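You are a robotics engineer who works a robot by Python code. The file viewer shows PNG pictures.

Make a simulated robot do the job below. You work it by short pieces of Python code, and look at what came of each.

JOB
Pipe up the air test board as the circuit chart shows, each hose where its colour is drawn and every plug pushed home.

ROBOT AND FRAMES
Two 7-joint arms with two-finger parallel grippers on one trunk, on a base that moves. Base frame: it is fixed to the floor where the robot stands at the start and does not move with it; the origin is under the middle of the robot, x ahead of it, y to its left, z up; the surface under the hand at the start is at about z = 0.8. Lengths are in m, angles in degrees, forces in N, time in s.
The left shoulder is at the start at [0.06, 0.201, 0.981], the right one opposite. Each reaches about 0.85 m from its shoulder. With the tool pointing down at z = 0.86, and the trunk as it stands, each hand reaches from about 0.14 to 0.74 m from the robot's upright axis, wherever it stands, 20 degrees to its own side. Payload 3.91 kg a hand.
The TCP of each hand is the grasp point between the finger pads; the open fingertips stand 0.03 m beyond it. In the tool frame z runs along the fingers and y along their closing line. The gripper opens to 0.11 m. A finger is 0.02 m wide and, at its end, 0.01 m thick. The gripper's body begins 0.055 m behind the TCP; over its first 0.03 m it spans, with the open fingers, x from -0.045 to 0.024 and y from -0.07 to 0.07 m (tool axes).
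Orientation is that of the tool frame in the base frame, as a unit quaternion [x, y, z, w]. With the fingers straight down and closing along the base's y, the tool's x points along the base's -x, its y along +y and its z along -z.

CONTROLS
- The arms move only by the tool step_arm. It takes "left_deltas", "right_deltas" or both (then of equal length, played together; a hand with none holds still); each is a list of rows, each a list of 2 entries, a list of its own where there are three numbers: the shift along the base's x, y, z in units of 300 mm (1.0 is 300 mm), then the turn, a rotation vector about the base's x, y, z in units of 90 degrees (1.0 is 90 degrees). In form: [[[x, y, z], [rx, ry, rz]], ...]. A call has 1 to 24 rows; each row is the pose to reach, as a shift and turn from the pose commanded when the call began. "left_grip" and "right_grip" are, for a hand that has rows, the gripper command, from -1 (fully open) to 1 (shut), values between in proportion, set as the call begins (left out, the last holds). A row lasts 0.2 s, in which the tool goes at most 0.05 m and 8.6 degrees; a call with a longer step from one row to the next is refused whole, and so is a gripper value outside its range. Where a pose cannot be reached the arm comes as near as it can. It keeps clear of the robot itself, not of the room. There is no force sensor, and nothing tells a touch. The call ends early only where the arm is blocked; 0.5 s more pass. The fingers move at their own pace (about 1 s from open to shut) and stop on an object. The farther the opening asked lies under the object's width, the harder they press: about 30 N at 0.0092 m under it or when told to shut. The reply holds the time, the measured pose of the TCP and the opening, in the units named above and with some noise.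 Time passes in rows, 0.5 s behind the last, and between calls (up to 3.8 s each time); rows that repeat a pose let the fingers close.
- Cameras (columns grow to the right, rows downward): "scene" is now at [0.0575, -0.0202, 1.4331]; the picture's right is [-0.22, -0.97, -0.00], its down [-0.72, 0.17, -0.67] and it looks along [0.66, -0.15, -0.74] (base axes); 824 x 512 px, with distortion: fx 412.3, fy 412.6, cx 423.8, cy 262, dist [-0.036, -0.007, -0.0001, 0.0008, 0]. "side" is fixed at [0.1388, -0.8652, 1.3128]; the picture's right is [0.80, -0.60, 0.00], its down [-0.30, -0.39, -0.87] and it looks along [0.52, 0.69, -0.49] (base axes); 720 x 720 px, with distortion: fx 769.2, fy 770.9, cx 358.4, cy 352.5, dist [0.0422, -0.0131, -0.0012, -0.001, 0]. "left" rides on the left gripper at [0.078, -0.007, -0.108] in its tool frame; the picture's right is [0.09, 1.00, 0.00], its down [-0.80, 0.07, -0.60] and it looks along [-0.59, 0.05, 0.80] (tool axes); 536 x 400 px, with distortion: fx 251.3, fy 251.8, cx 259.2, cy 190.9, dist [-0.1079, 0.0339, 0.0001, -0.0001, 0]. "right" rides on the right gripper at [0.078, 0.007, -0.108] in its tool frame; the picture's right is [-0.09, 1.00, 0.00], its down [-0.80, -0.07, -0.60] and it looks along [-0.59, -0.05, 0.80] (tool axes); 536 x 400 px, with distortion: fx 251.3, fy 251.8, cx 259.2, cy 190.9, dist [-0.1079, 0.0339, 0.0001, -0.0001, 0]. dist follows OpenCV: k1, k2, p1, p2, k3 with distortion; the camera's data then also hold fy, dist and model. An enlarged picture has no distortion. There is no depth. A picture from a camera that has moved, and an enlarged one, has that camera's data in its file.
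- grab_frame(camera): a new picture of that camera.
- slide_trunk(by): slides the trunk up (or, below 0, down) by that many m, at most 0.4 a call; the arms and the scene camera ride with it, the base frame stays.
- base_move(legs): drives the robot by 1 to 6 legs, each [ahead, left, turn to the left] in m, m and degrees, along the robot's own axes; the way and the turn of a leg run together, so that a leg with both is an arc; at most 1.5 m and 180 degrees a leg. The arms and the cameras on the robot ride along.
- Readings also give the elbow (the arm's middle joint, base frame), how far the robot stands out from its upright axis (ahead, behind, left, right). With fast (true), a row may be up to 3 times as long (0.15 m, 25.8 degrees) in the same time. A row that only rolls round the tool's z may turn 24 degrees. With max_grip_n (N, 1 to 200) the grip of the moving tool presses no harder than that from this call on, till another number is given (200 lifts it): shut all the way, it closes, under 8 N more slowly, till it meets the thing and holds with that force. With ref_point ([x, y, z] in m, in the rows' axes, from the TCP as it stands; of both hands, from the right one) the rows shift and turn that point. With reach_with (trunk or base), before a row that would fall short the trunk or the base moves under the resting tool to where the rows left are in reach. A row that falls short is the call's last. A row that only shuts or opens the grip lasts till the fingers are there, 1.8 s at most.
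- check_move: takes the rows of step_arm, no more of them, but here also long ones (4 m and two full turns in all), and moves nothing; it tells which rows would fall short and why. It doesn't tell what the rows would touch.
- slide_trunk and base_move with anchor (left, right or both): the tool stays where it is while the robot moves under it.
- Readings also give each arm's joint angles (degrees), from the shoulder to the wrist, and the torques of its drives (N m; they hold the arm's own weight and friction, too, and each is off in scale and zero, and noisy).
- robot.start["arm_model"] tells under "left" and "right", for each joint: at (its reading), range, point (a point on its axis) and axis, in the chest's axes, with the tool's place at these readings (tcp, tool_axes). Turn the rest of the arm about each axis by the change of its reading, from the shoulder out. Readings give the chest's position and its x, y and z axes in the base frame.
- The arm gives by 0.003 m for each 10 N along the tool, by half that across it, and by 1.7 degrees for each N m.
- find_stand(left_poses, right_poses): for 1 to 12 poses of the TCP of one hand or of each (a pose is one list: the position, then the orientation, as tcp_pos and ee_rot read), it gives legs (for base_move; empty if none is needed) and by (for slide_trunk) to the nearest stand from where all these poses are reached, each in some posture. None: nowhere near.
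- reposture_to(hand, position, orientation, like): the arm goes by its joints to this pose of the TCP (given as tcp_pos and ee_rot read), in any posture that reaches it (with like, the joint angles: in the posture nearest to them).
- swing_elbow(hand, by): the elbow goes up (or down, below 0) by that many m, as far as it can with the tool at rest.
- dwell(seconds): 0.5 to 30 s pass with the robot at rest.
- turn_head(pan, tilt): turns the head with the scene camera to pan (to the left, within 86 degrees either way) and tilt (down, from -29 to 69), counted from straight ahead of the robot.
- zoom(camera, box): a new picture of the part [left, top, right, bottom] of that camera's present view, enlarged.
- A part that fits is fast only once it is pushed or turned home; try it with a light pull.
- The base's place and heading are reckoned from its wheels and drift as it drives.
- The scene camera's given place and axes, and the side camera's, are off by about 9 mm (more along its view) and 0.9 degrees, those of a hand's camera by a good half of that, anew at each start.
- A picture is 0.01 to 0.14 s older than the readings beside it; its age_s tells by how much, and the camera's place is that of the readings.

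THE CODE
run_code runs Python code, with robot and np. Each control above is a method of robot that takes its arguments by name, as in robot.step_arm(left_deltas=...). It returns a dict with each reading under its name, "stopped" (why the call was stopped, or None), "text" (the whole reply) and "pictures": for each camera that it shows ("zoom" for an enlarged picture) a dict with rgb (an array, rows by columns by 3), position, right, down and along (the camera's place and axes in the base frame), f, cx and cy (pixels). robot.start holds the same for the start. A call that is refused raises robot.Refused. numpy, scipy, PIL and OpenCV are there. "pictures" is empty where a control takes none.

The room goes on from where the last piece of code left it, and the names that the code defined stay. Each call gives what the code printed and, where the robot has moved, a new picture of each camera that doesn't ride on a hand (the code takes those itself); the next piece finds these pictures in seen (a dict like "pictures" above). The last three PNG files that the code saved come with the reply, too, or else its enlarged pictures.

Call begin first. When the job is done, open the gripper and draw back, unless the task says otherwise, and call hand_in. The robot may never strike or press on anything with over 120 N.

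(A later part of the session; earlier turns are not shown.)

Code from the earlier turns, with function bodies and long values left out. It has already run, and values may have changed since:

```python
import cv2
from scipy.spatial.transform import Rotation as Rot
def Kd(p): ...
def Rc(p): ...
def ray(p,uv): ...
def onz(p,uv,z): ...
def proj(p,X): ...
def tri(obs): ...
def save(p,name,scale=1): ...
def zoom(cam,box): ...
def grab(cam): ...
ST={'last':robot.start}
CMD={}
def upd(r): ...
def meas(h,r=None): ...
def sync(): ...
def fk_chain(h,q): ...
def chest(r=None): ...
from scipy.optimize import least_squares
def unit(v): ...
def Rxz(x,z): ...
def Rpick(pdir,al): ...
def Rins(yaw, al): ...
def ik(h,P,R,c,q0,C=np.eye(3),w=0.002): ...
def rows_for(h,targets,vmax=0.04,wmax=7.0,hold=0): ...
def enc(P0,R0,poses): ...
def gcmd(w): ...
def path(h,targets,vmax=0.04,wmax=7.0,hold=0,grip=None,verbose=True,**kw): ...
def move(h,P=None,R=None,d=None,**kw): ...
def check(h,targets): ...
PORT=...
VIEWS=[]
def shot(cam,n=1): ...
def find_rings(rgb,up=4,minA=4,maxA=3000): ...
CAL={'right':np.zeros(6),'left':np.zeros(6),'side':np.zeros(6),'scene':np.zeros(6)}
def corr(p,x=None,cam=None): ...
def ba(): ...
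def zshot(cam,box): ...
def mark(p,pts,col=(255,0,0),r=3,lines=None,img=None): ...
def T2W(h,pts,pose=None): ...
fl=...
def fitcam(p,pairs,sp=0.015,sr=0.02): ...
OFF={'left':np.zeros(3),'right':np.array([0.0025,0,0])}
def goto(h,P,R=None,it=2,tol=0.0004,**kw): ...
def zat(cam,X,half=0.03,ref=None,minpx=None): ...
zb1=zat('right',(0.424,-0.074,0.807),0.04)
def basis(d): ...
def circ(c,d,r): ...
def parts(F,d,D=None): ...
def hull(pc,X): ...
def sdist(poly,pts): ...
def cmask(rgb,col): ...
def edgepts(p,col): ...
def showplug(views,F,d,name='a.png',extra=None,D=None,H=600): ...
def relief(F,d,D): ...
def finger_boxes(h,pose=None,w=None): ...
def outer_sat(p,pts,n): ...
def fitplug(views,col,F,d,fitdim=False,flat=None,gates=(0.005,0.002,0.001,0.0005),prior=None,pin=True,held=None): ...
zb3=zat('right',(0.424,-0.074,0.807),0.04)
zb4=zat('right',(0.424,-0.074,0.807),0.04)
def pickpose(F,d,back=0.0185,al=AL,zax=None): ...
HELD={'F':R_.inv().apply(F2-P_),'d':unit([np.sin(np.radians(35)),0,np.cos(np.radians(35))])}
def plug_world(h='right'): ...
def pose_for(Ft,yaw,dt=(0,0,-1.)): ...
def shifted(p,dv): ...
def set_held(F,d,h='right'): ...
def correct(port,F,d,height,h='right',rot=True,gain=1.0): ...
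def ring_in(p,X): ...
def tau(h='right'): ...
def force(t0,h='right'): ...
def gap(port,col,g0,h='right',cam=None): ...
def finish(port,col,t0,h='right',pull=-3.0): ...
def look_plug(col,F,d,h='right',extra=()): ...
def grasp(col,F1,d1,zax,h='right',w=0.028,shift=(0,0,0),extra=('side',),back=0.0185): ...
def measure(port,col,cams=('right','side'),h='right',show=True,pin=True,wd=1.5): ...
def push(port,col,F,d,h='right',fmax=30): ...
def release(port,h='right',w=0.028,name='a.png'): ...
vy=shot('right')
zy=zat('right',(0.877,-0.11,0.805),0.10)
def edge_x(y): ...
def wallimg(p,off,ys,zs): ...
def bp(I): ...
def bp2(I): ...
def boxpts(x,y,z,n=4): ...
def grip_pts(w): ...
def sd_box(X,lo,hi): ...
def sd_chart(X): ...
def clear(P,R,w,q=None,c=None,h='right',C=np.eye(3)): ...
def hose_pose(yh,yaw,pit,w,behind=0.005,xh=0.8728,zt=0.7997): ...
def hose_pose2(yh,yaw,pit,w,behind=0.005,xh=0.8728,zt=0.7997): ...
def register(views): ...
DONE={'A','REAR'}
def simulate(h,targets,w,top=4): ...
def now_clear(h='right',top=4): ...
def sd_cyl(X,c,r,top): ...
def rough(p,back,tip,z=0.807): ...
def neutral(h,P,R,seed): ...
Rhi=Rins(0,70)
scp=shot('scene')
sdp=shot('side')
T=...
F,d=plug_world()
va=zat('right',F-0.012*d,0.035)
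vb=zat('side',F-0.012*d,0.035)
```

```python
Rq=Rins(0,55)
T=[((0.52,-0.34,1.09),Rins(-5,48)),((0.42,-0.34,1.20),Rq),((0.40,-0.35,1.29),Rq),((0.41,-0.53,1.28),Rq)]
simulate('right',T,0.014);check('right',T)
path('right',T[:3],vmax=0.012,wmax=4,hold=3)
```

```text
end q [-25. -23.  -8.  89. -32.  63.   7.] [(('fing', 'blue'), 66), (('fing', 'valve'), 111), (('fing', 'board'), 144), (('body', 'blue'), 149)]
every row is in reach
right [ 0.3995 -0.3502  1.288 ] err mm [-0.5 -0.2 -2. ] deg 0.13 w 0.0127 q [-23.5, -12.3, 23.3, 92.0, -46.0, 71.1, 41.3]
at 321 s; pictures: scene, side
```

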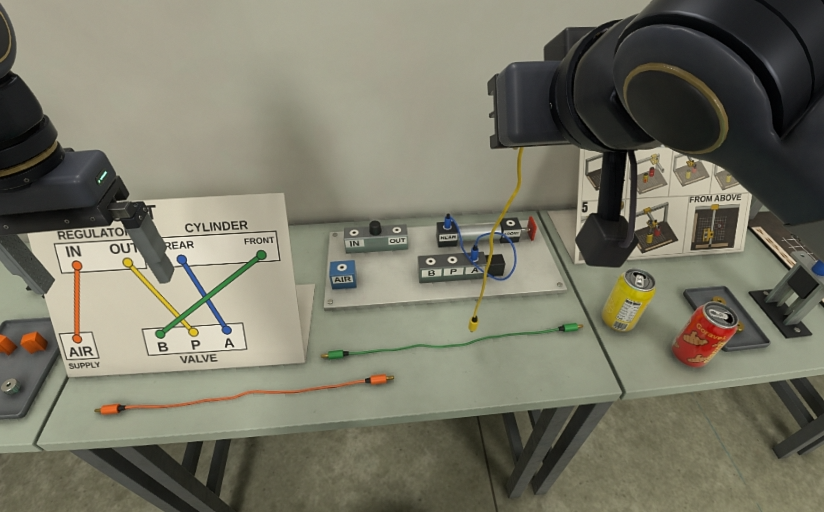

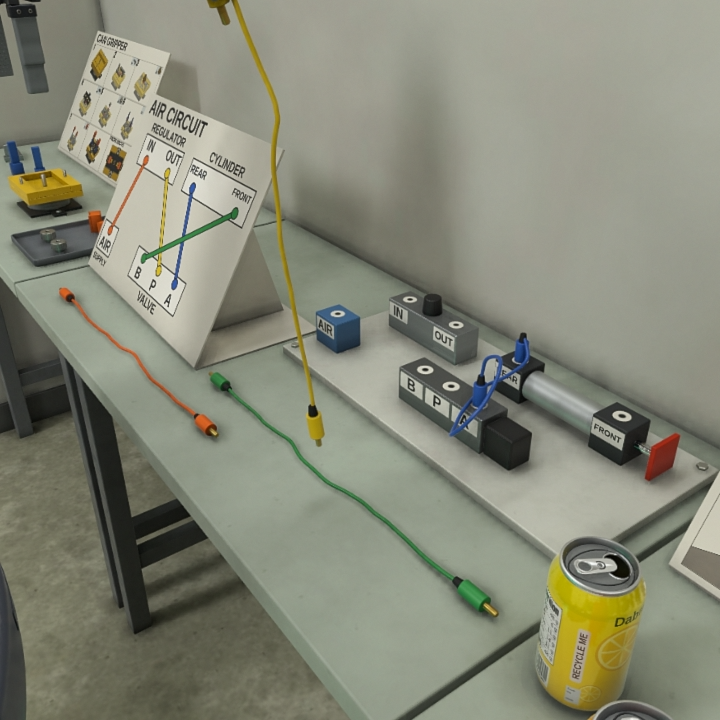

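```python
path('right',T[3:],vmax=0.008,hold=2)
def lowtip(col='yellow'):
    out=[]
    for cam in('side','scene'):
        p=shot(cam);m=cmask(p['rgb'],col).astype(np.uint8)
        uv=proj(corr(p),meas('right')[0]+[0.03,-0.02,-0.41])[0]
        n,lab,st,cen=cv2.connectedComponentsWithStats(cv2.morphologyEx(m,cv2.MORPH_OPEN,np.ones((7,7) if cam=='side' else (4,4),np.uint8)))
        k=[i for i in range(1,n) if st[i,4]<900];j=min(k,key=lambda i:np.linalg.norm(cen[i]-uv));out.append((corr(p),cen[j]))
    return tri(out)
for i in range(8):
    upd(robot.dwell(seconds=0.5 if i%4 else 6));print(ST['last']['t'],*lowtip())
```

```text
right [ 0.4101 -0.5311  1.2794] err mm [ 0.1 -1.1 -0.6] deg 0.13 w 0.0132 q [-25.3, -23.4, -8.0, 89.9, -31.7, 62.6, 7.2]
337.3 [ 0.4695 -0.5374  0.8339] [np.float64(0.0037647061600349415), np.float64(0.0037647061600348188)]
338.7 [ 0.4537 -0.5263  0.8534] [np.float64(0.0031272397693203444), np.float64(0.0031272397693202277)]
340.1 [ 0.4354 -0.5305  0.881 ] [np.float64(0.00032102539363954745), np.float64(0.00032102539363948544)]
341.6 [ 0.4315 -0.543   0.8908] [np.float64(0.0011658507089887052), np.float64(0.001165850708988695)]
348.5 [ 0.4439 -0.5318  0.8714] [np.float64(0.004167903149164022), np.float64(0.00416790314916384)]
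349.9 [ 0.4398 -0.5369  0.8806] [np.float64(0.0009173803676955383), np.float64(0.0009173803676955922)]
351.3 [ 0.4399 -0.5429  0.8796] [np.float64(0.0034559936173518316), np.float64(0.003455993617351865)]
352.7 [ 0.4433 -0.5456  0.8684] [np.float64(0.004478729197002042), np.float64(0.004478729197001941)]
at 354 s; pictures: scene, side
```

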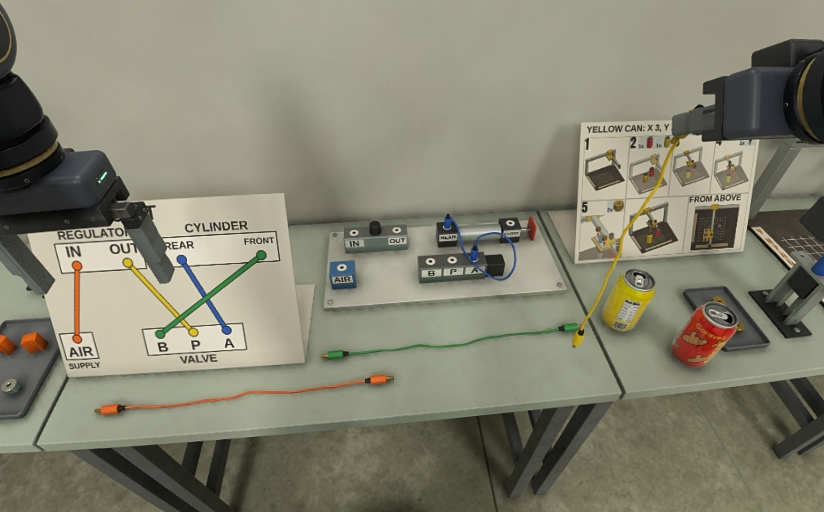

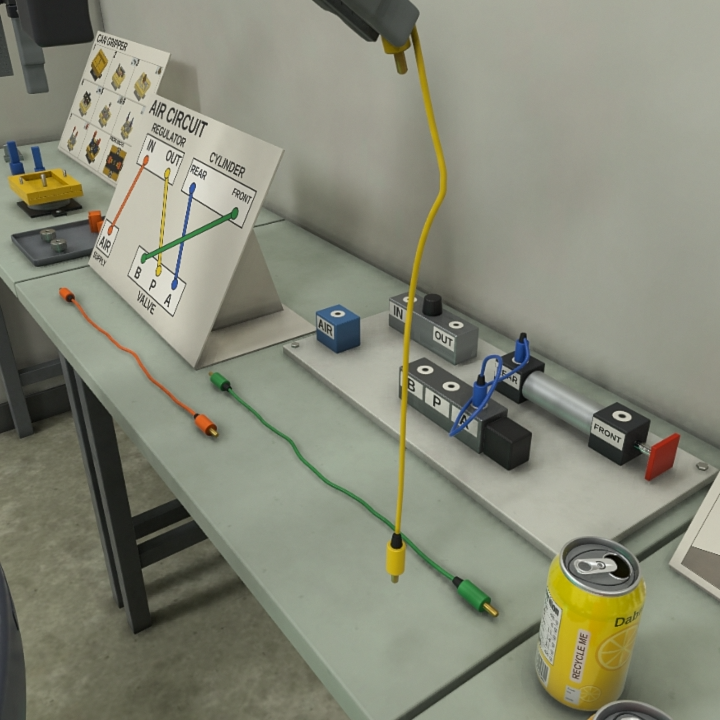

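```python
CMD['left']=meas('left')
TL=[((0.55,-0.20,1.10),Rins(-20,10)),((0.62,-0.25,1.0),Rins(-20,20)),((0.64,-0.28,0.98),Rins(-60,20)),((0.64,-0.30,1.0),Rins(-90,10)),((0.66,-0.26,0.97),Rins(-10,35)),((0.65,-0.24,1.0),Rins(25,15)),((0.60,-0.24,1.02),Rins(0,0))]
simulate('left',TL,0.11);check('left',TL)
```

```text
end q [-33.  59.  -7.  37. -12.  95.  29.] [(('fing', 'blue'), 59), (('cam', 'chart'), 76), (('fing', 'valve'), 84), (('fing', 'chart'), 87)]
every row is in reach
at 358 s; pictures: scene, side
```

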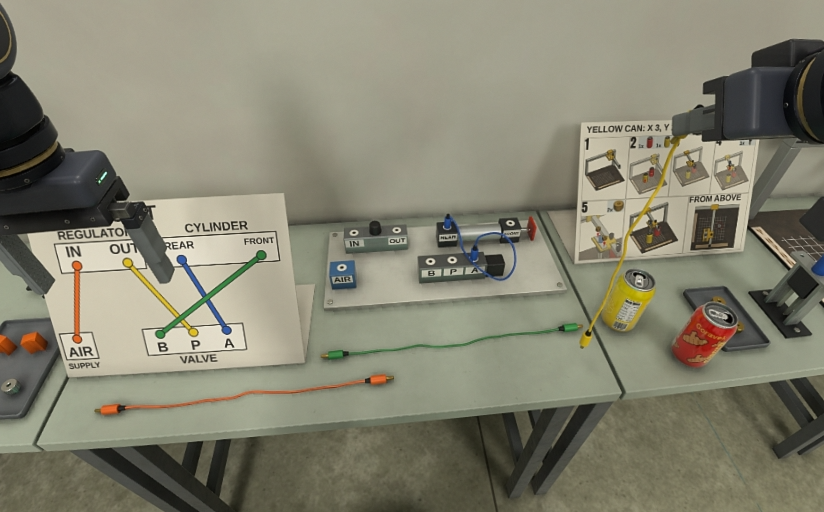

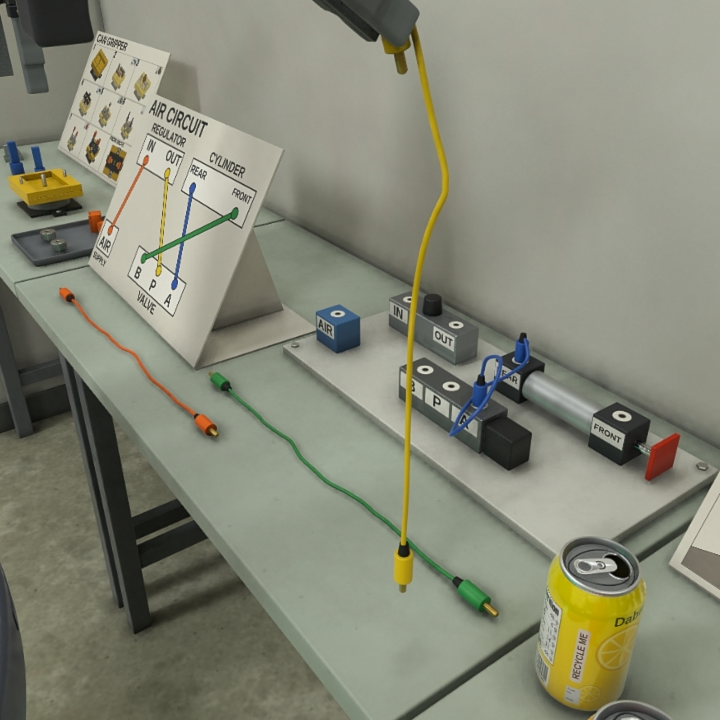

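```python
LV=[]
for P,R in TL:
    move('left',P,R,hold=4,verbose=False);LV.append(shot('left'))
now_clear('left')
LR=[find_rings(v['rgb']) for v in LV]
free=[n for n in PORT if n not in DONE]
LOFF=np.zeros(3)
for gate in(24,8,4):
    obs=[]
    for v,rs in zip(LV,LR):
        for n in free:
            if not rs: continue
            uv=proj(corr(v),PORT[n]+LOFF)[0];dd=[np.linalg.norm(c_-uv) for c_,s in rs];j=int(np.argmin(dd))
            if dd[j]<gate: obs.append((v,n,rs[j][0]))
    s=least_squares(lambda x:np.r_[np.concatenate([proj(corr(v,x[:6]),PORT[n]+x[6:])[0]-uv for v,n,uv in obs]),x[:3]/0.02,x[3:6]/0.03,x[6:]/0.002],np.r_[CAL['left'],LOFF],loss='soft_l1',x_scale=0.01)
    CAL['left']=s.x[:6];LOFF=s.x[6:];print(len(obs),np.sqrt(np.mean(s.fun**2)),s.x[:3]*1000,np.degrees(s.x[3:6]),LOFF*1000)
za=zshot('left',[90,140,210,230]); zb=zshot('left',[300,150,420,240])
ims=[np.array(mark(z,None,lines=[T2W('left',np.array(l)) for l in fl])) for z in(za,zb)]
save(np.hstack(ims),'a.png',1.5)
```

```text
elbow [0.3317, -0.079, 1.2014] [(('fing', 'chart'), 99), (('body', 'chart'), 106), (('fing', 'blue'), 117), (('fing', 'valve'), 141)]
34 0.5931761666195419 [ 2.2168  1.2756 -0.0301] [0.1915 0.6968 0.1196] [ 0.4762 -0.6796  0.8623]
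34 0.5931761665467946 [ 2.2168  1.2756 -0.0301] [0.1915 0.6968 0.1196] [ 0.4762 -0.6796  0.8623]
34 0.5931761666219046 [ 2.2168  1.2756 -0.0301] [0.1915 0.6968 0.1196] [ 0.4762 -0.6796  0.8623]
at 379 s; pictures: scene, side, a.png
```

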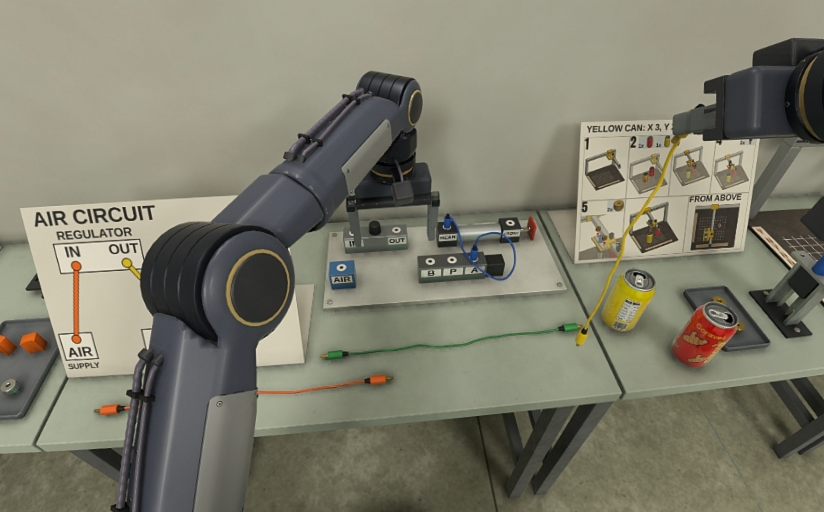

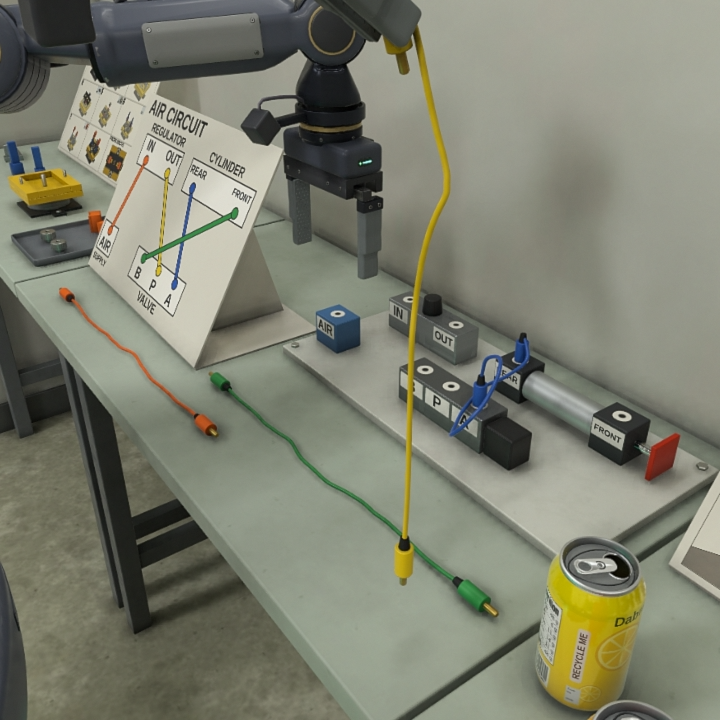

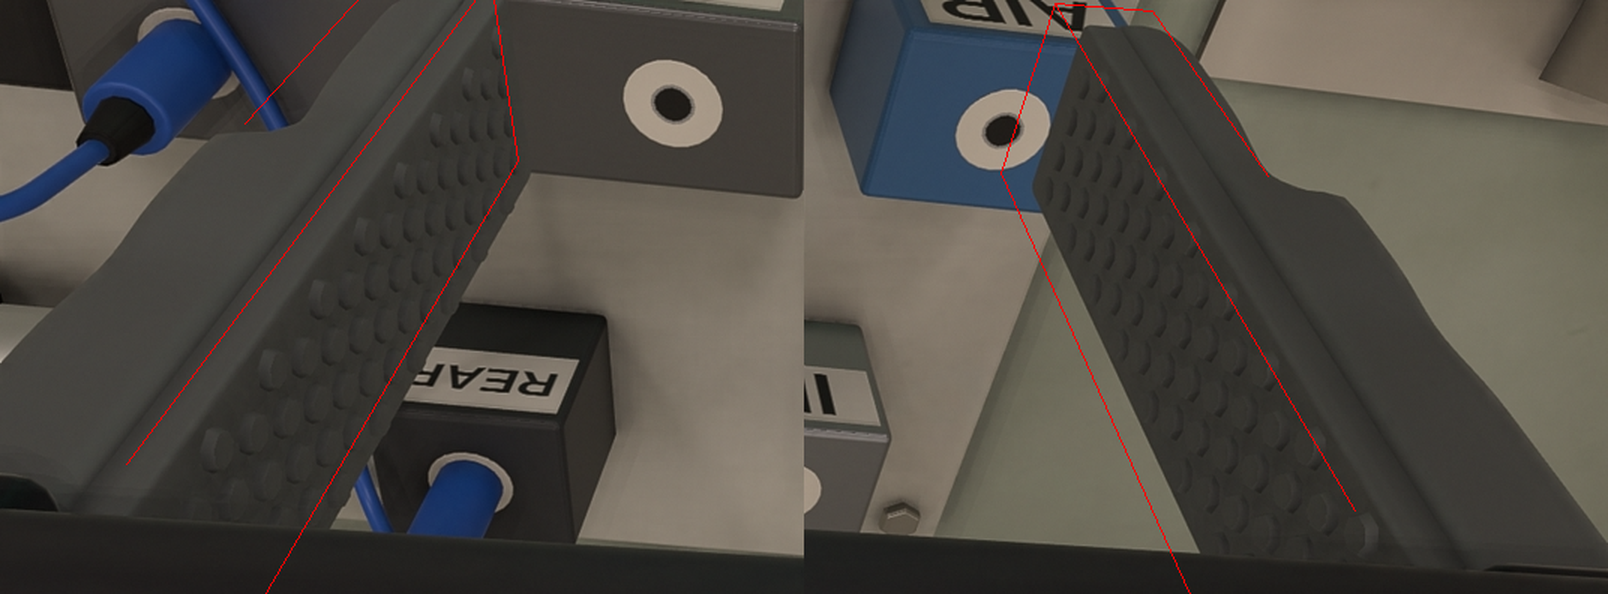

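```python
fc=[(za,(-0.0097,-0.0549,0.0297),(531,172)),(zb,(0.0097,0.0549,0.0297),(279,26)),(zb,(-0.0097,0.0549,0.0297),(228,188))]
fc=[(z,T2W('left',np.array(p_),z['tcp']),np.array(uv)/1.5) for z,p_,uv in fc]
s=least_squares(lambda x:np.r_[np.concatenate([proj(corr(v,x[:6]),PORT[n]+x[6:])[0]-uv for v,n,uv in obs]),np.concatenate([(proj(corr(z,x[:6]),X)[0]-uv) for z,X,uv in fc]),x[:3]/0.02,x[3:6]/0.03,x[6:]/0.003],np.r_[CAL['left'],LOFF],x_scale=0.01)
CAL['left']=s.x[:6];LOFF=s.x[6:];print(np.sqrt(np.mean(s.fun[:68]**2)),s.fun[68:74],s.x[:3]*1000,np.degrees(s.x[3:6]),LOFF*1000)
Cb,_=lowtip();print(Cb)
CT=np.array([-0.005,0,0.023])
def airpose(F,yaw,back=0.0185):
    R=Rins(yaw,35);return np.array(F)+[0,0,back]-R.apply(CT),R
Fh=Cb-[0,0,0.013]
Pa,Ra=airpose(Fh,-70)
T=[((0.50,-0.30,1.02),Rins(-60,25)),(Pa+Ra.apply([0,0,-0.04])+[-0.015,0.04,0.0],Ra)]
simulate('left',T+[(Pa,Ra)],0.06);check('left',T+[(Pa,Ra)]);print(Pa)
path('left',T[:1],vmax=0.03,grip=gcmd(0.06));goto('left',*T[1],vmax=0.02,hold=3,it=0)
va=zat('left',Cb,0.04);vb=zat('side',Cb,0.04)
F,d,_=fitplug([va,vb],'yellow',Fh,(0,0,-1),pin=False,gates=(0.008,0.004,0.002,0.001))
showplug([va,vb],F,d)
```

```text
0.9031606652739678 [ 0.5832  2.7859  0.0848 -2.4493 -2.3677 -0.2173] [-1.125  -0.431   1.7413] [0.1988 1.0807 0.1934] [ 0.5666 -1.6143 -1.4269]
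[ 0.4457 -0.5397  0.8679]
end q [-45.  63.  14.  73. -26.  29.  -1.] [(('fing', 'canY'), 100), (('cam', 'table'), 103), (('body', 'chart'), 115), (('body', 'table'), 120)]
every row is in reach
[ 0.4398 -0.5234  0.8894]
left [ 0.5016 -0.2981  1.0185] err mm [ 1.6  1.9 -1.5] deg 0.18 w 0.0597 q [-27.2, 35.0, 15.6, 83.4, -19.0, 53.1, -12.5]
left at [ 0.4172 -0.4585  0.9215] err [ 0.3  3.4 -0.7] rot err [-0.01 -0.1   0.01] w 0.0597 q [-42.4, 50.4, 13.4, 89.2, -25.1, 25.5, -1.3]
plug F [ 0.4465 -0.5396  0.8571] d [ 0.0093  0.0173 -0.9998] med res mm 0.112 [(131, 0), (210, 0)]
at 385 s; pictures: scene, side, a.png
```

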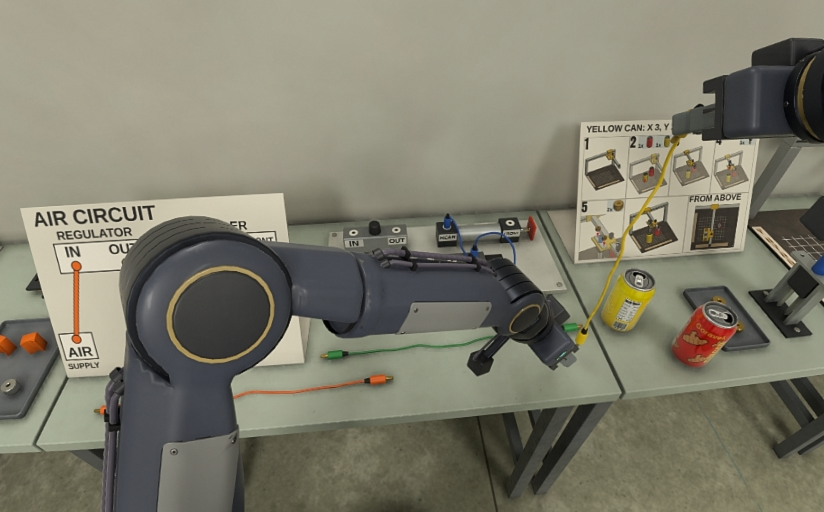

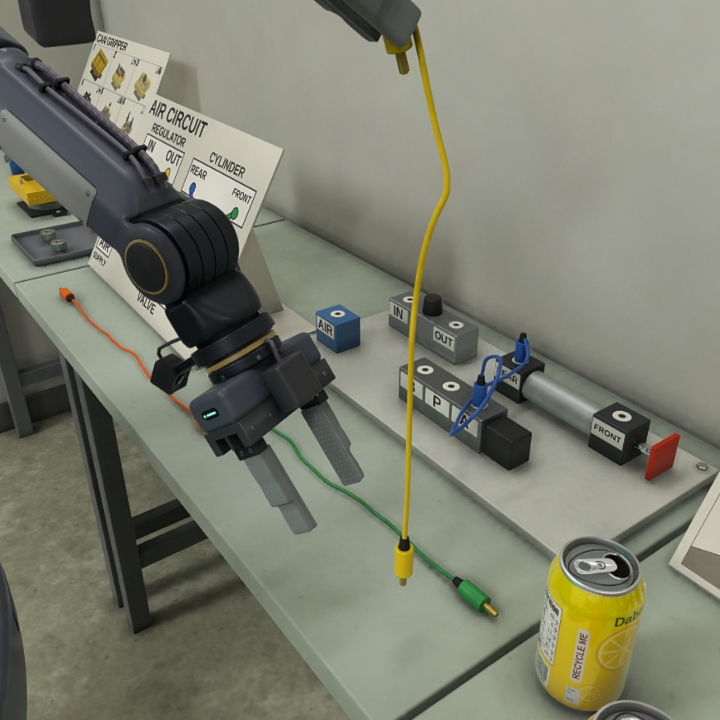

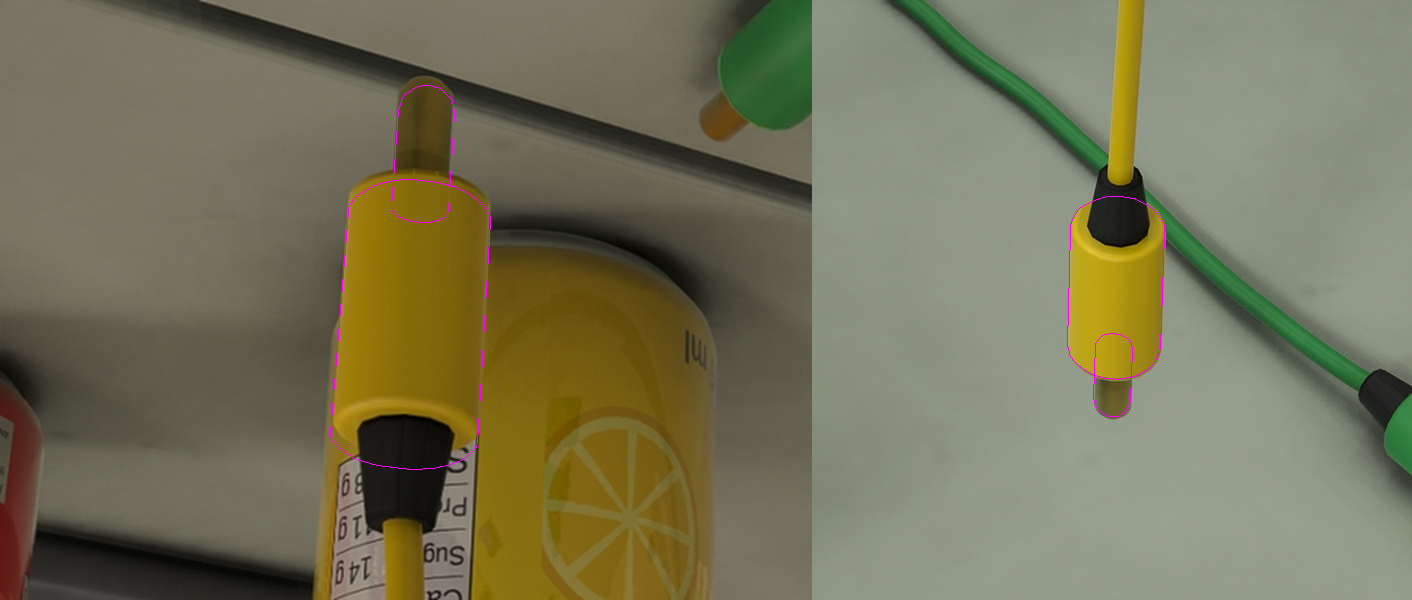

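```python
Fh=F+LOFF
Pa,Ra=airpose(Fh,-70)
goto('left',Pa+[-0.01,0.028,0],Ra,vmax=0.012,it=1,grip=gcmd(0.036))
goto('left',Pa,Ra,vmax=0.006,it=2,hold=2)
va=zat('left',Cb,0.03);vb=zat('side',Cb,0.04)
Fe=T2W('left',CT)-[0,0,0.0185]
fl2=[T2W('left',np.array([(0.01,s*0.018,-0.02),(0.01,s*0.018,0.03),(-0.01,s*0.018,0.03),(-0.01,s*0.018,-0.02)])) for s in(1,-1)]
showplug([va,vb],Fe,(0,0,-1),extra=fl2)
```

```text
left at [ 0.4305 -0.4974  0.8908] err [-0.6 -0.5  0.6] rot err [ 0.15  0.06 -0.11] w 0.0355 q [-44.3, 58.8, 12.3, 81.0, -25.6, 25.2, -1.1]
left at [ 0.4398 -0.5248  0.8904] err [-1.3  0.1  0.2] rot err [ 0.15  0.06 -0.11] w 0.0355 q [-45.4, 63.2, 13.0, 73.2, -25.2, 28.7, -1.9]
at 390 s; pictures: scene, side, a.png
```

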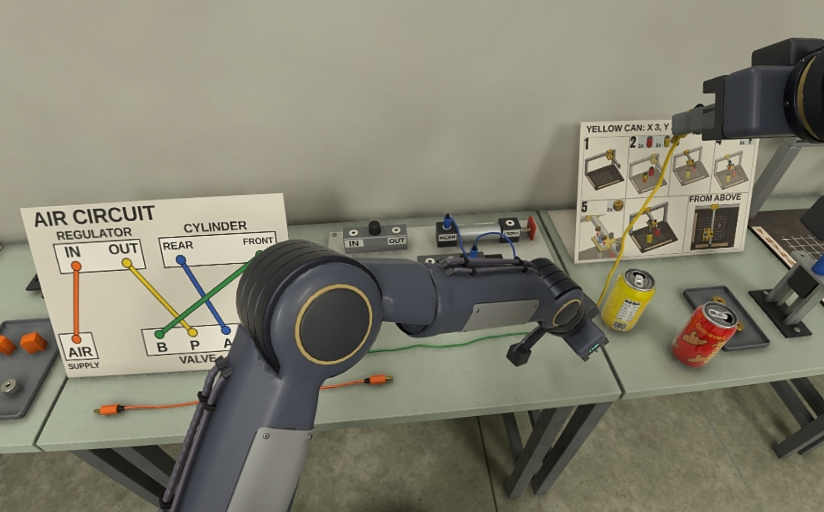

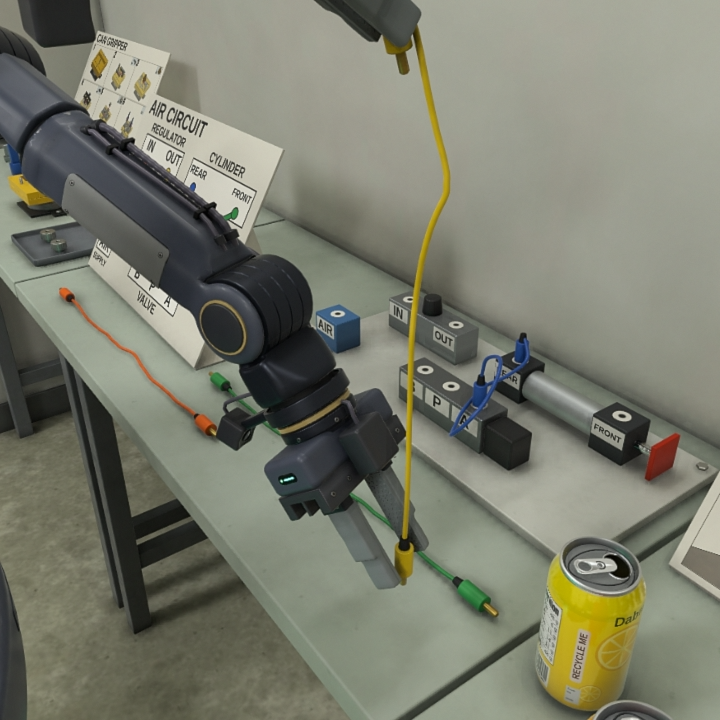

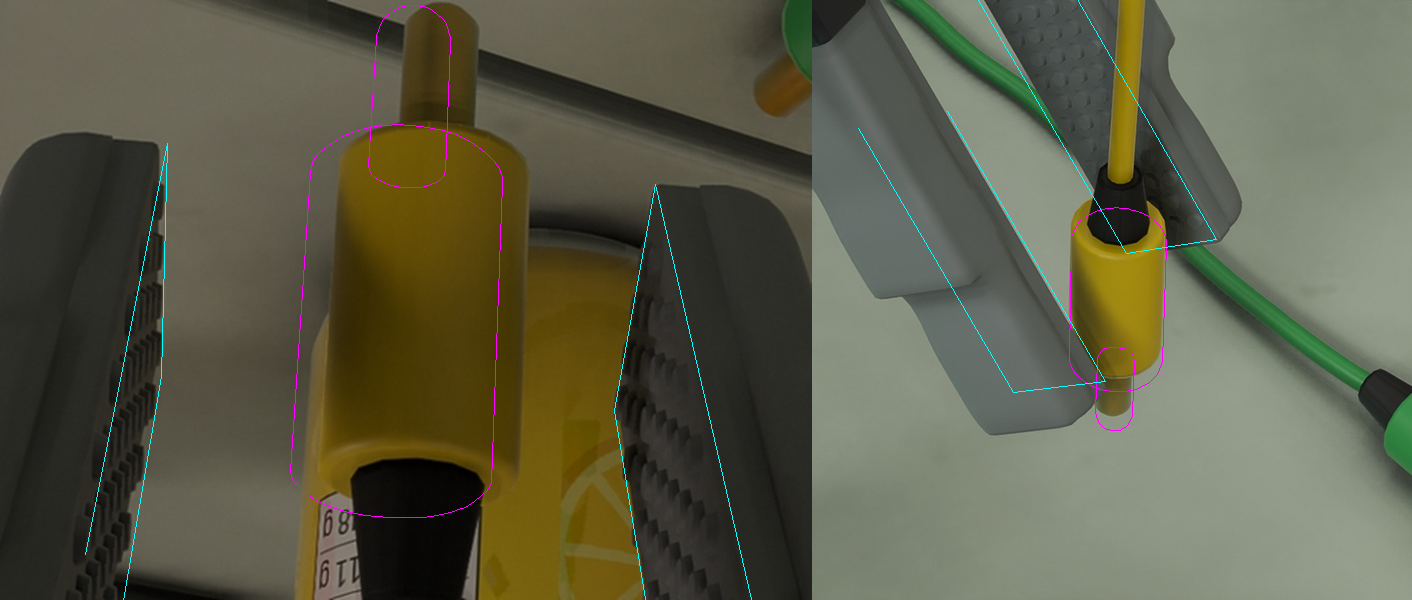

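```python
move('left',d=Ra.apply([0,0.002,0]),hold=1)
move('left',grip=gcmd(0.021),hold=3);move('left',grip=1,hold=5)
move('right',d=(0,0,-0.02),vmax=0.01)
Fe=T2W('left',CT)-[0,0,0.0185]
va=zat('left',Cb,0.03);vb=zat('side',Cb,0.04)
showplug([va,vb],Fe,(0,0,-1))
HR=dict(HELD);HL={'F':meas('left')[1].inv().apply(Fe-meas('left')[0]),'d':unit([np.sin(np.radians(35)),0,np.cos(np.radians(35))])};print(HL)
```

```text
left [ 0.4422 -0.5233  0.8908] err mm [ 0.7  2.7 -1. ] deg 0.2 w 0.0355 q [-45.2, 63.2, 13.0, 73.2, -25.2, 28.7, -2.1]
left [ 0.4422 -0.5231  0.8908] err mm [ 0.7  2.9 -1. ] deg 0.2 w 0.0207 q [-45.1, 63.2, 13.1, 73.2, -25.2, 28.8, -2.1]
left [ 0.4422 -0.5229  0.8908] err mm [ 0.7  3.1 -1. ] deg 0.33 w 0.0136 q [-45.1, 63.2, 13.1, 73.2, -25.1, 29.0, -2.2]
right [ 0.4098 -0.53    1.2586] err mm [-0.2  0.  -1.4] deg 0.17 w 0.0132 q [-24.7, -24.8, -8.5, 94.4, -32.2, 59.4, 8.0]
{'F': array([0.0055, 0.    , 0.0382]), 'd': array([0.5736, 0.    , 0.8192])}
at 395 s; pictures: scene, side, a.png
```

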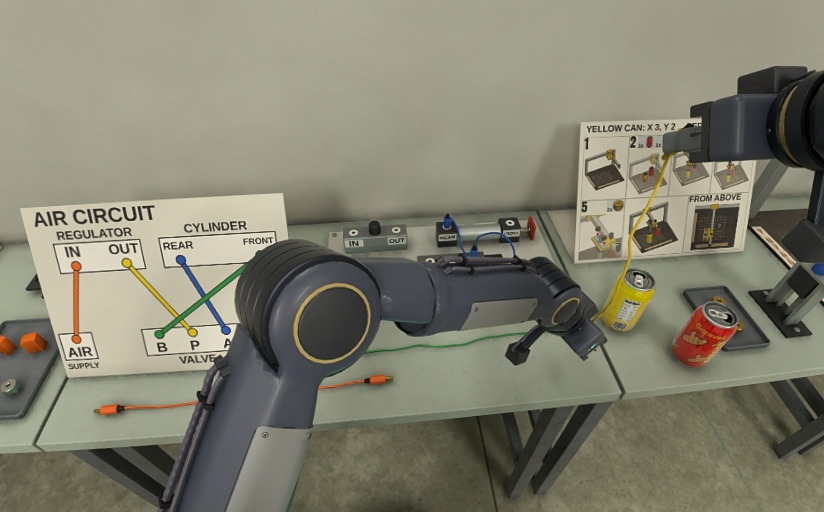

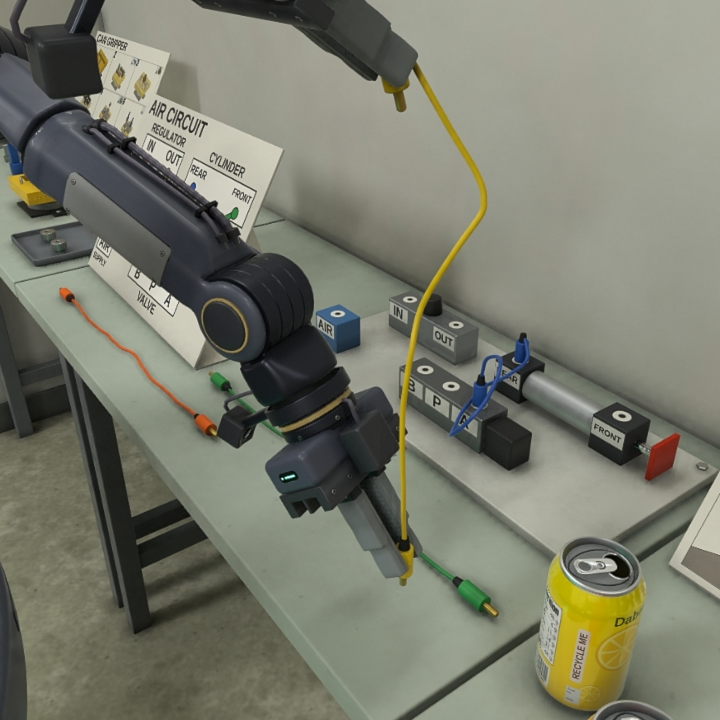

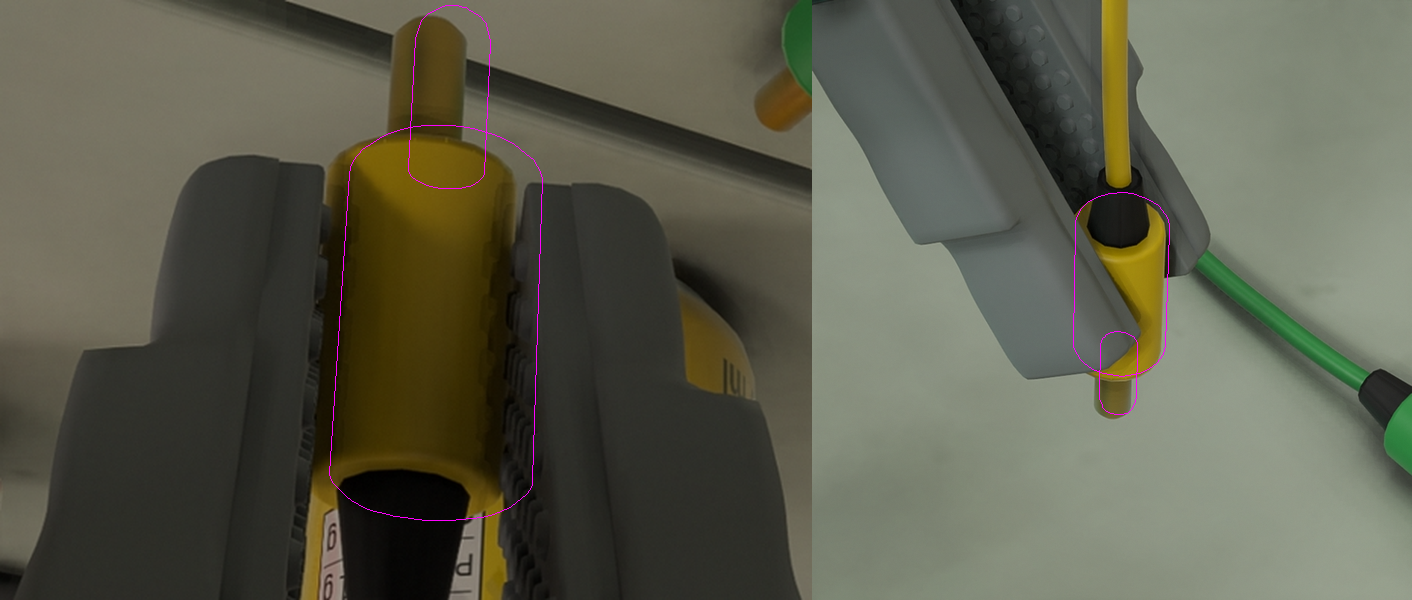

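```python
def rel(v):
    P,R=v['tcp'];return R.inv().apply(np.array(v['position'])-P)*1000,R.inv()*Rot.from_matrix(Rc(v))
for name,L in(('left',LV+[za,zb,va]),('right',[v for v in VIEWS if 'tcp' in v]+[zb1,zb3,zb4,vy,zy])):
    rs=[rel(v) for v in L];Rm_=Rot.concatenate([r_[1] for r_ in rs]).mean()
    for p_,r_ in rs: print(name,np.round(p_,1),np.round(np.degrees((Rm_.inv()*r_).as_rotvec()),2))
```

```text
left [  78.6   -8.3 -109.2] [-0.04 -0.01 -0.03]
left [  76.4   -5.8 -109.5] [-0.04 -0.01  0.01]
left [  79.2   -7.8 -110.7] [-0.03  0.07 -0.17]
left [  78.4   -5.5 -107.5] [0.03 0.14 0.12]
left [  77.5   -7.5 -110.2] [0.04 0.02 0.01]
left [  79.3   -7.5 -111.2] [-0.03 -0.13 -0.04]
left [  77.1   -5.7 -110.3] [0.06 0.   0.04]
left [  77.1   -5.7 -110.3] [0.06 0.   0.04]
left [  77.1   -5.7 -110.3] [0.06 0.   0.04]
left [  76.5   -7.3 -108.9] [-0.09 -0.08 -0.03]
right [  78.4    7.8 -108.1] [0.05 0.16 0.07]
right [  77.5    7.  -108. ] [ 0.    0.09 -0.12]
right [  77.4    7.3 -108.4] [-0.13 -0.    0.09]
right [  78.3    7.  -109.7] [ 0.14  0.04 -0.03]
right [  78.8    7.  -108.6] [-0.01  0.02  0.1 ]
right [  77.1    6.4 -108.4] [ 0.11 -0.02 -0.06]
right [  77.9    6.3 -107.2] [-0.01 -0.06 -0.06]
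right [  77.6    6.7 -108.2] [-0.1   0.05  0.08]
right [  78.5    8.2 -107.6] [-0.1  -0.02  0.04]
right [  78.8    5.2 -108.7] [-0.01 -0.06 -0.09]
right [  79.2    6.8 -108.5] [-0.07 -0.09 -0.12]
right [  78.7    6.6 -108.6] [ 0.06 -0.06  0.05]
right [  78.7    6.6 -108.6] [ 0.06 -0.06  0.05]
at 395 s; pictures: none, as the robot has not moved
```

```python
RELR={}
for name,L in(('left',LV),('right',[v for v in VIEWS if 'tcp' in v]+[zb1,zb3,zb4,vy])):
    RELR[name]=Rot.concatenate([rel(v)[1] for v in L]).mean()
RELP={'left':np.array([0.078,-0.007,-0.1085]),'right':np.array([0.078,0.007,-0.1085])}
def tool_from(v,h):
    R=Rot.from_matrix(Rc(v))*RELR[h].inv();return np.array(v['position'])-R.apply(RELP[h]),R
def meas_r(h,r=None):
    r=r or ST['last']; return np.array(r[h+'_tcp_pos'],float),Rot.from_quat(r[h+'_ee_rot'])
MC={}
def meas(h,r=None):
    k=(h,ST['last']['t'])
    if k not in MC: MC.clear() if len(MC)>20 else None;MC[k]=tool_from(grab(h),h)
    return MC[k][0].copy(),MC[k][1]
fc=[(za,(-0.0097,-0.0549,0.0297),(531,172)),(zb,(0.0097,0.0549,0.0297),(279,26)),(zb,(-0.0097,0.0549,0.0297),(228,188))]
fc=[(z,T2W('left',np.array(p_),tool_from(z,'left')),np.array(uv)/1.5) for z,p_,uv in fc]
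s=least_squares(lambda x:np.r_[np.concatenate([proj(corr(v,x[:6]),PORT[n]+x[6:])[0]-uv for v,n,uv in obs]),np.concatenate([(proj(corr(z,x[:6]),X)[0]-uv) for z,X,uv in fc]),x[:3]/0.02,x[3:6]/0.03,x[6:]/0.003],np.r_[CAL['left'],LOFF],x_scale=0.01)
CAL['left']=s.x[:6];LOFF=s.x[6:];print(np.sqrt(np.mean(s.fun[:68]**2)),s.fun[68:74],s.x[:3]*1000,np.degrees(s.x[3:6]),LOFF*1000)
for h in('left','right'): print(h,meas(h)[0],meas_r(h)[0],CMD[h][0])
def path2(TLf,TRt,vmax=0.02,wmax=5,hold=1,dry=False):
    cur={h:CMD[h] for h in CMD};poses={'left':[],'right':[]}
    for a,b in zip(TLf,TRt):
        tg={'left':a,'right':b};n=1
        for h in tg:
            tg[h]=(np.array(tg[h][0],float),tg[h][1])
            n=max(n,int(np.ceil(np.linalg.norm(tg[h][0]-cur[h][0])/vmax)),int(np.ceil(np.degrees((tg[h][1]*cur[h][1].inv()).magnitude())/wmax)))
        for h in tg:
            rv=(tg[h][1]*cur[h][1].inv()).as_rotvec()
            poses[h]+=[(cur[h][0]+(tg[h][0]-cur[h][0])*i/n,Rot.from_rotvec(rv*i/n)*cur[h][1]) for i in range(1,n+1)]
        cur=tg
    for h in poses: poses[h]+=[poses[h][-1]]*hold
    if dry:
        c,C=chest();q={h:np.array(ST['last'][h+'_joint angles']) for h in poses};worst={};dmax=0;dmin=9
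        for i in range(len(poses['left'])):
            S={};top={}
            for h in poses:
                P,R=poses[h][i];q[h],e=ik(h,P,R,c,q[h],C)
                if e>0.02: print('IK short',h,P,round(e,3),np.round(q[h]))
                for k,v in clear(P,R,0.014,q[h],c,h,C).items(): worst[(h,)+k]=min(worst.get((h,)+k,9),v)
                pts=fk_chain(h,q[h])[2]@C.T+c;G=np.vstack(list(grip_pts(0.014).values()))
                X=np.vstack([R.apply(G)+P,np.linspace(pts[3],pts[5],10),np.linspace(pts[5],pts[6],3),np.linspace(pts[1],pts[3],8)]);S[h]=(X,np.r_[np.zeros(len(G)),np.full(21,0.06)])
                top[h]=R.apply([-0.016,0,0.01])+P
            D=np.linalg.norm(S['left'][0][:,None]-S['right'][0][None],axis=2)-S['left'][1][:,None]-S['right'][1][None]
            dmin=min(dmin,D.min());dmax=max(dmax,np.linalg.norm(top['left']-top['right']))
        print('arm-arm',round(dmin,3),'plug span max',round(dmax,3),'end span',round(np.linalg.norm(top['left']-top['right']),3),{h:np.round(q[h]).tolist() for h in q},[(k,round(worst[k]*1000)) for k in sorted(worst,key=worst.get)[:4]]);return
    for k in range(0,len(poses['left']),22):
        r=upd(robot.step_arm(**{h+'_deltas':enc(*CMD[h],poses[h][k:k+22]) for h in poses}))
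        for h in poses: CMD[h]=poses[h][k:k+22][-1]
        for h in poses:
            P,R=meas(h);e=np.linalg.norm(P-CMD[h][0])
            if r['stopped'] or e>0.012: print('!!',h,r['stopped'],e,r['text']);sync();raise RuntimeError('short')
    for h in poses: print(h,meas(h)[0],r[h+'_grip_width'],r[h+'_joint angles'])
TLf=[((0.47,-0.44,0.96),Rins(-70,35)),((0.52,-0.30,0.98),Rins(-60,35)),((0.55,-0.20,0.98),Rins(-50,35)),((0.55,-0.17,0.98),Rins(-50,35))]
TRt=[((0.46,-0.58,1.25),Rq),((0.54,-0.53,1.16),Rins(10,45)),((0.60,-0.44,1.06),Rins(10,35)),((0.645,-0.365,0.99),Rins(0,35))]
path2(TLf,TRt,dry=True)
```

```text
0.7358024515333645 [ 0.8657  1.8171  0.3386 -1.9459 -2.1158  0.4699] [0.7041 1.7744 0.984 ] [0.3629 0.8662 0.1029] [ 0.667  -1.188   0.2416]
left [ 0.4421 -0.5241  0.8922] [ 0.4422 -0.5229  0.8908] [ 0.4415 -0.526   0.8918]
right [ 0.409  -0.5297  1.2589] [ 0.4098 -0.53    1.2586] [ 0.41 -0.53  1.26]
arm-arm 0.111 plug span max 0.362 end span 0.207 {'left': [-4.0, 27.0, 19.0, 97.0, -15.0, 34.0, -24.0], 'right': [-38.0, 36.0, -39.0, 86.0, -3.0, 32.0, 7.0]} [(('right', 'fing', 'blue'), 31), (('left', 'body', 'chart'), 47), (('left', 'fing', 'chart'), 84), (('left', 'cam', 'chart'), 101)]
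at 395 s; pictures: none, as the robot has not moved
```

```python
path2(TLf,TRt,vmax=0.018,wmax=4,hold=2)
HELD.update(HR)
save(shot('right'),'a.png',2);save(shot('left'),'b.png',2)
```

```text
left [ 0.5488 -0.1683  0.9787] 0.0136 [-4.6, 26.9, 18.3, 97.9, -14.6, 33.9, -24.0]
right [ 0.6451 -0.3659  0.9894] 0.0132 [-39.1, 35.6, -40.1, 86.3, -1.2, 31.6, 5.7]
at 403 s; pictures: scene, side, a.png, b.png
```

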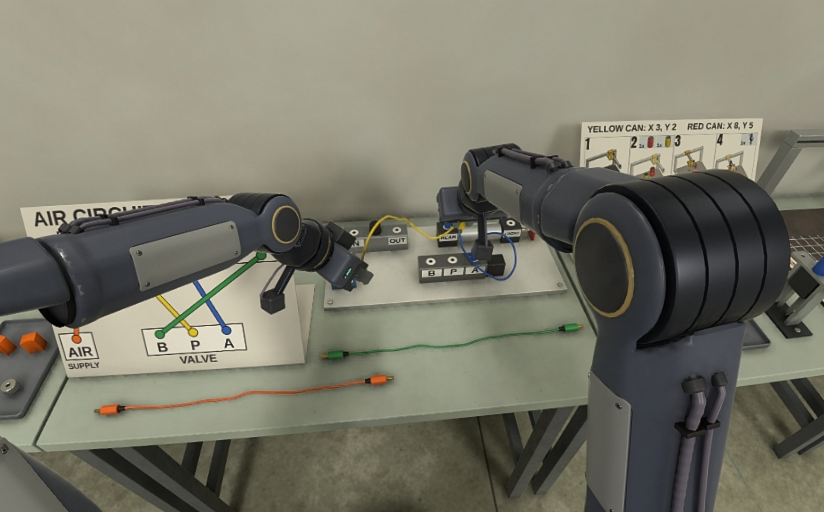

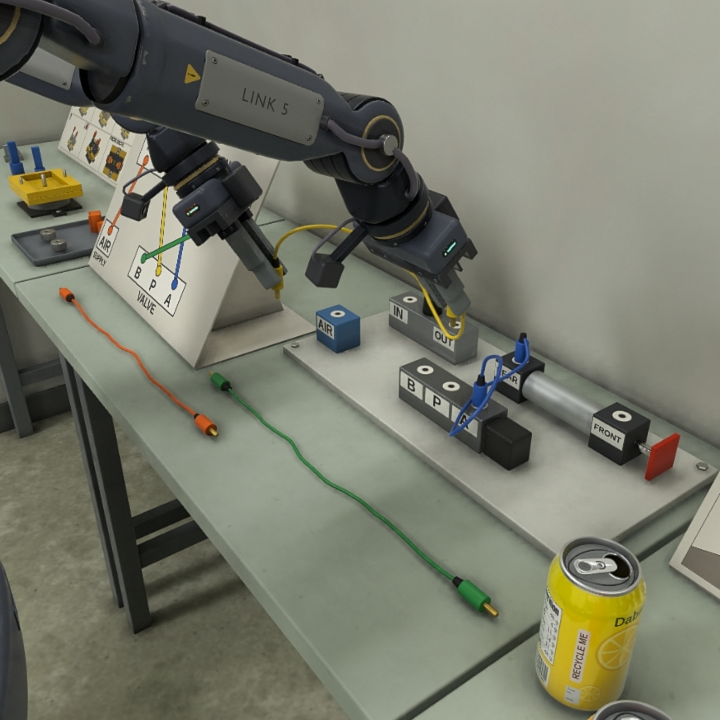

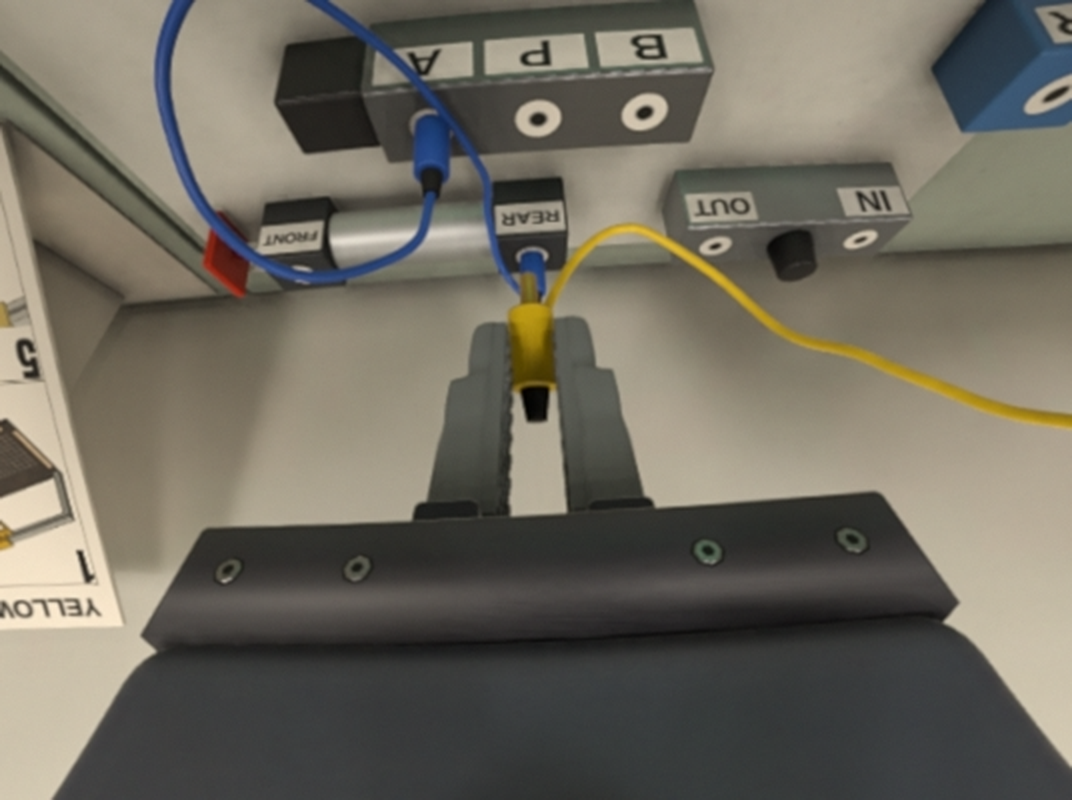

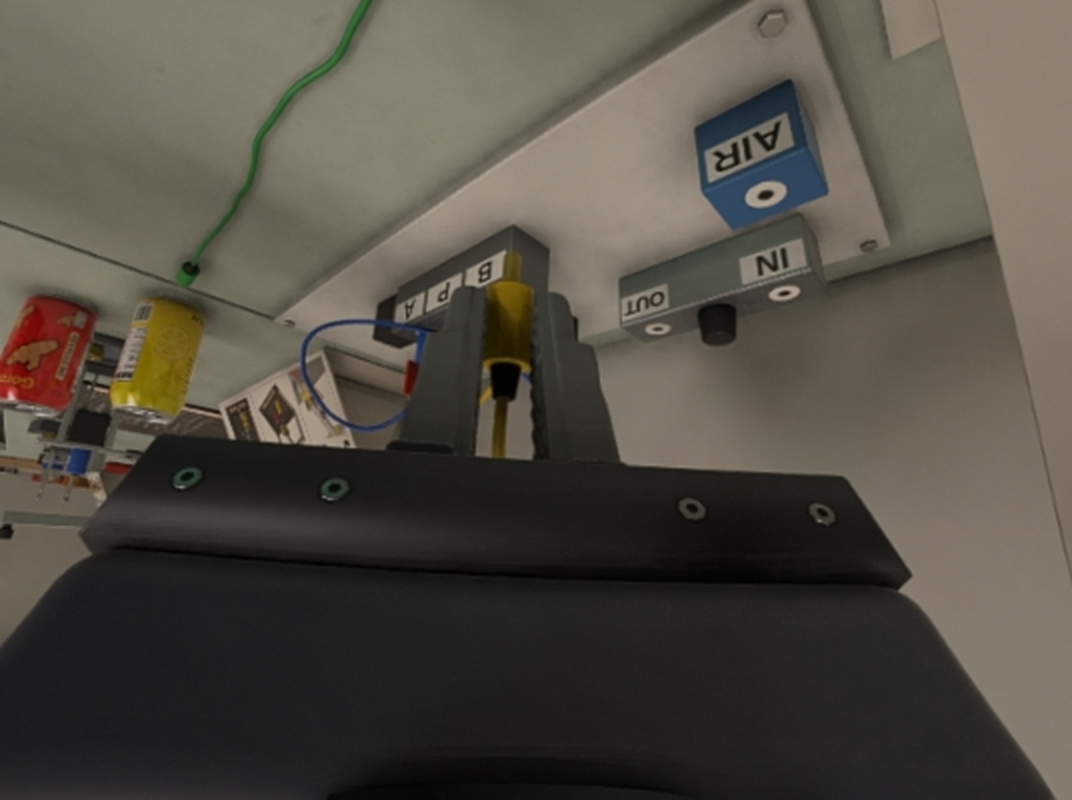

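```python
OFF['right']=np.zeros(3)
P,R=pose_for(PORT['P']+[0,0,0.05],-20);move('right',P,R,vmax=0.015,wmax=4)
P,R=pose_for(PORT['P']+[0,0,0.025],-20);goto('right',P,R,vmax=0.008,hold=3,it=1)
Fm,dm,vs=measure('P','yellow');print(plug_world())
```

```text
right [ 0.6555 -0.3499  0.9424] err mm [ 0.1 -0.9 -0.4] deg 0.28 w 0.0133 q [-47.6, 50.5, -52.5, 84.1, 1.2, 31.2, 30.5]
right at [ 0.6546 -0.3472  0.9175] err [-0.8  1.8 -0.3] rot err [ 0.16  0.06 -0.21] w 0.0131 q [-46.7, 52.8, -51.8, 85.3, 1.8, 28.2, 31.6]
  right ring off mm [ 0.1  -0.08 -0.82] r 9.45 n 72;  side ring off mm [-0.36 -1.    0.  ] r 9.52 n 70;plug F [ 0.6714 -0.3527  0.8807] d [-0.0274  0.0061 -0.9996] med res mm 0.084 [(121, 96), (32, 51)] 
tip-port mm [-2.43  3.43 11.66] face-port [-2.05  3.35 25.66] tilt deg [-1.57  0.35]
(array([ 0.6726, -0.3542,  0.8797]), array([-0.0011,  0.0027, -1.    ]))
at 407 s; pictures: scene, side, a.png
```

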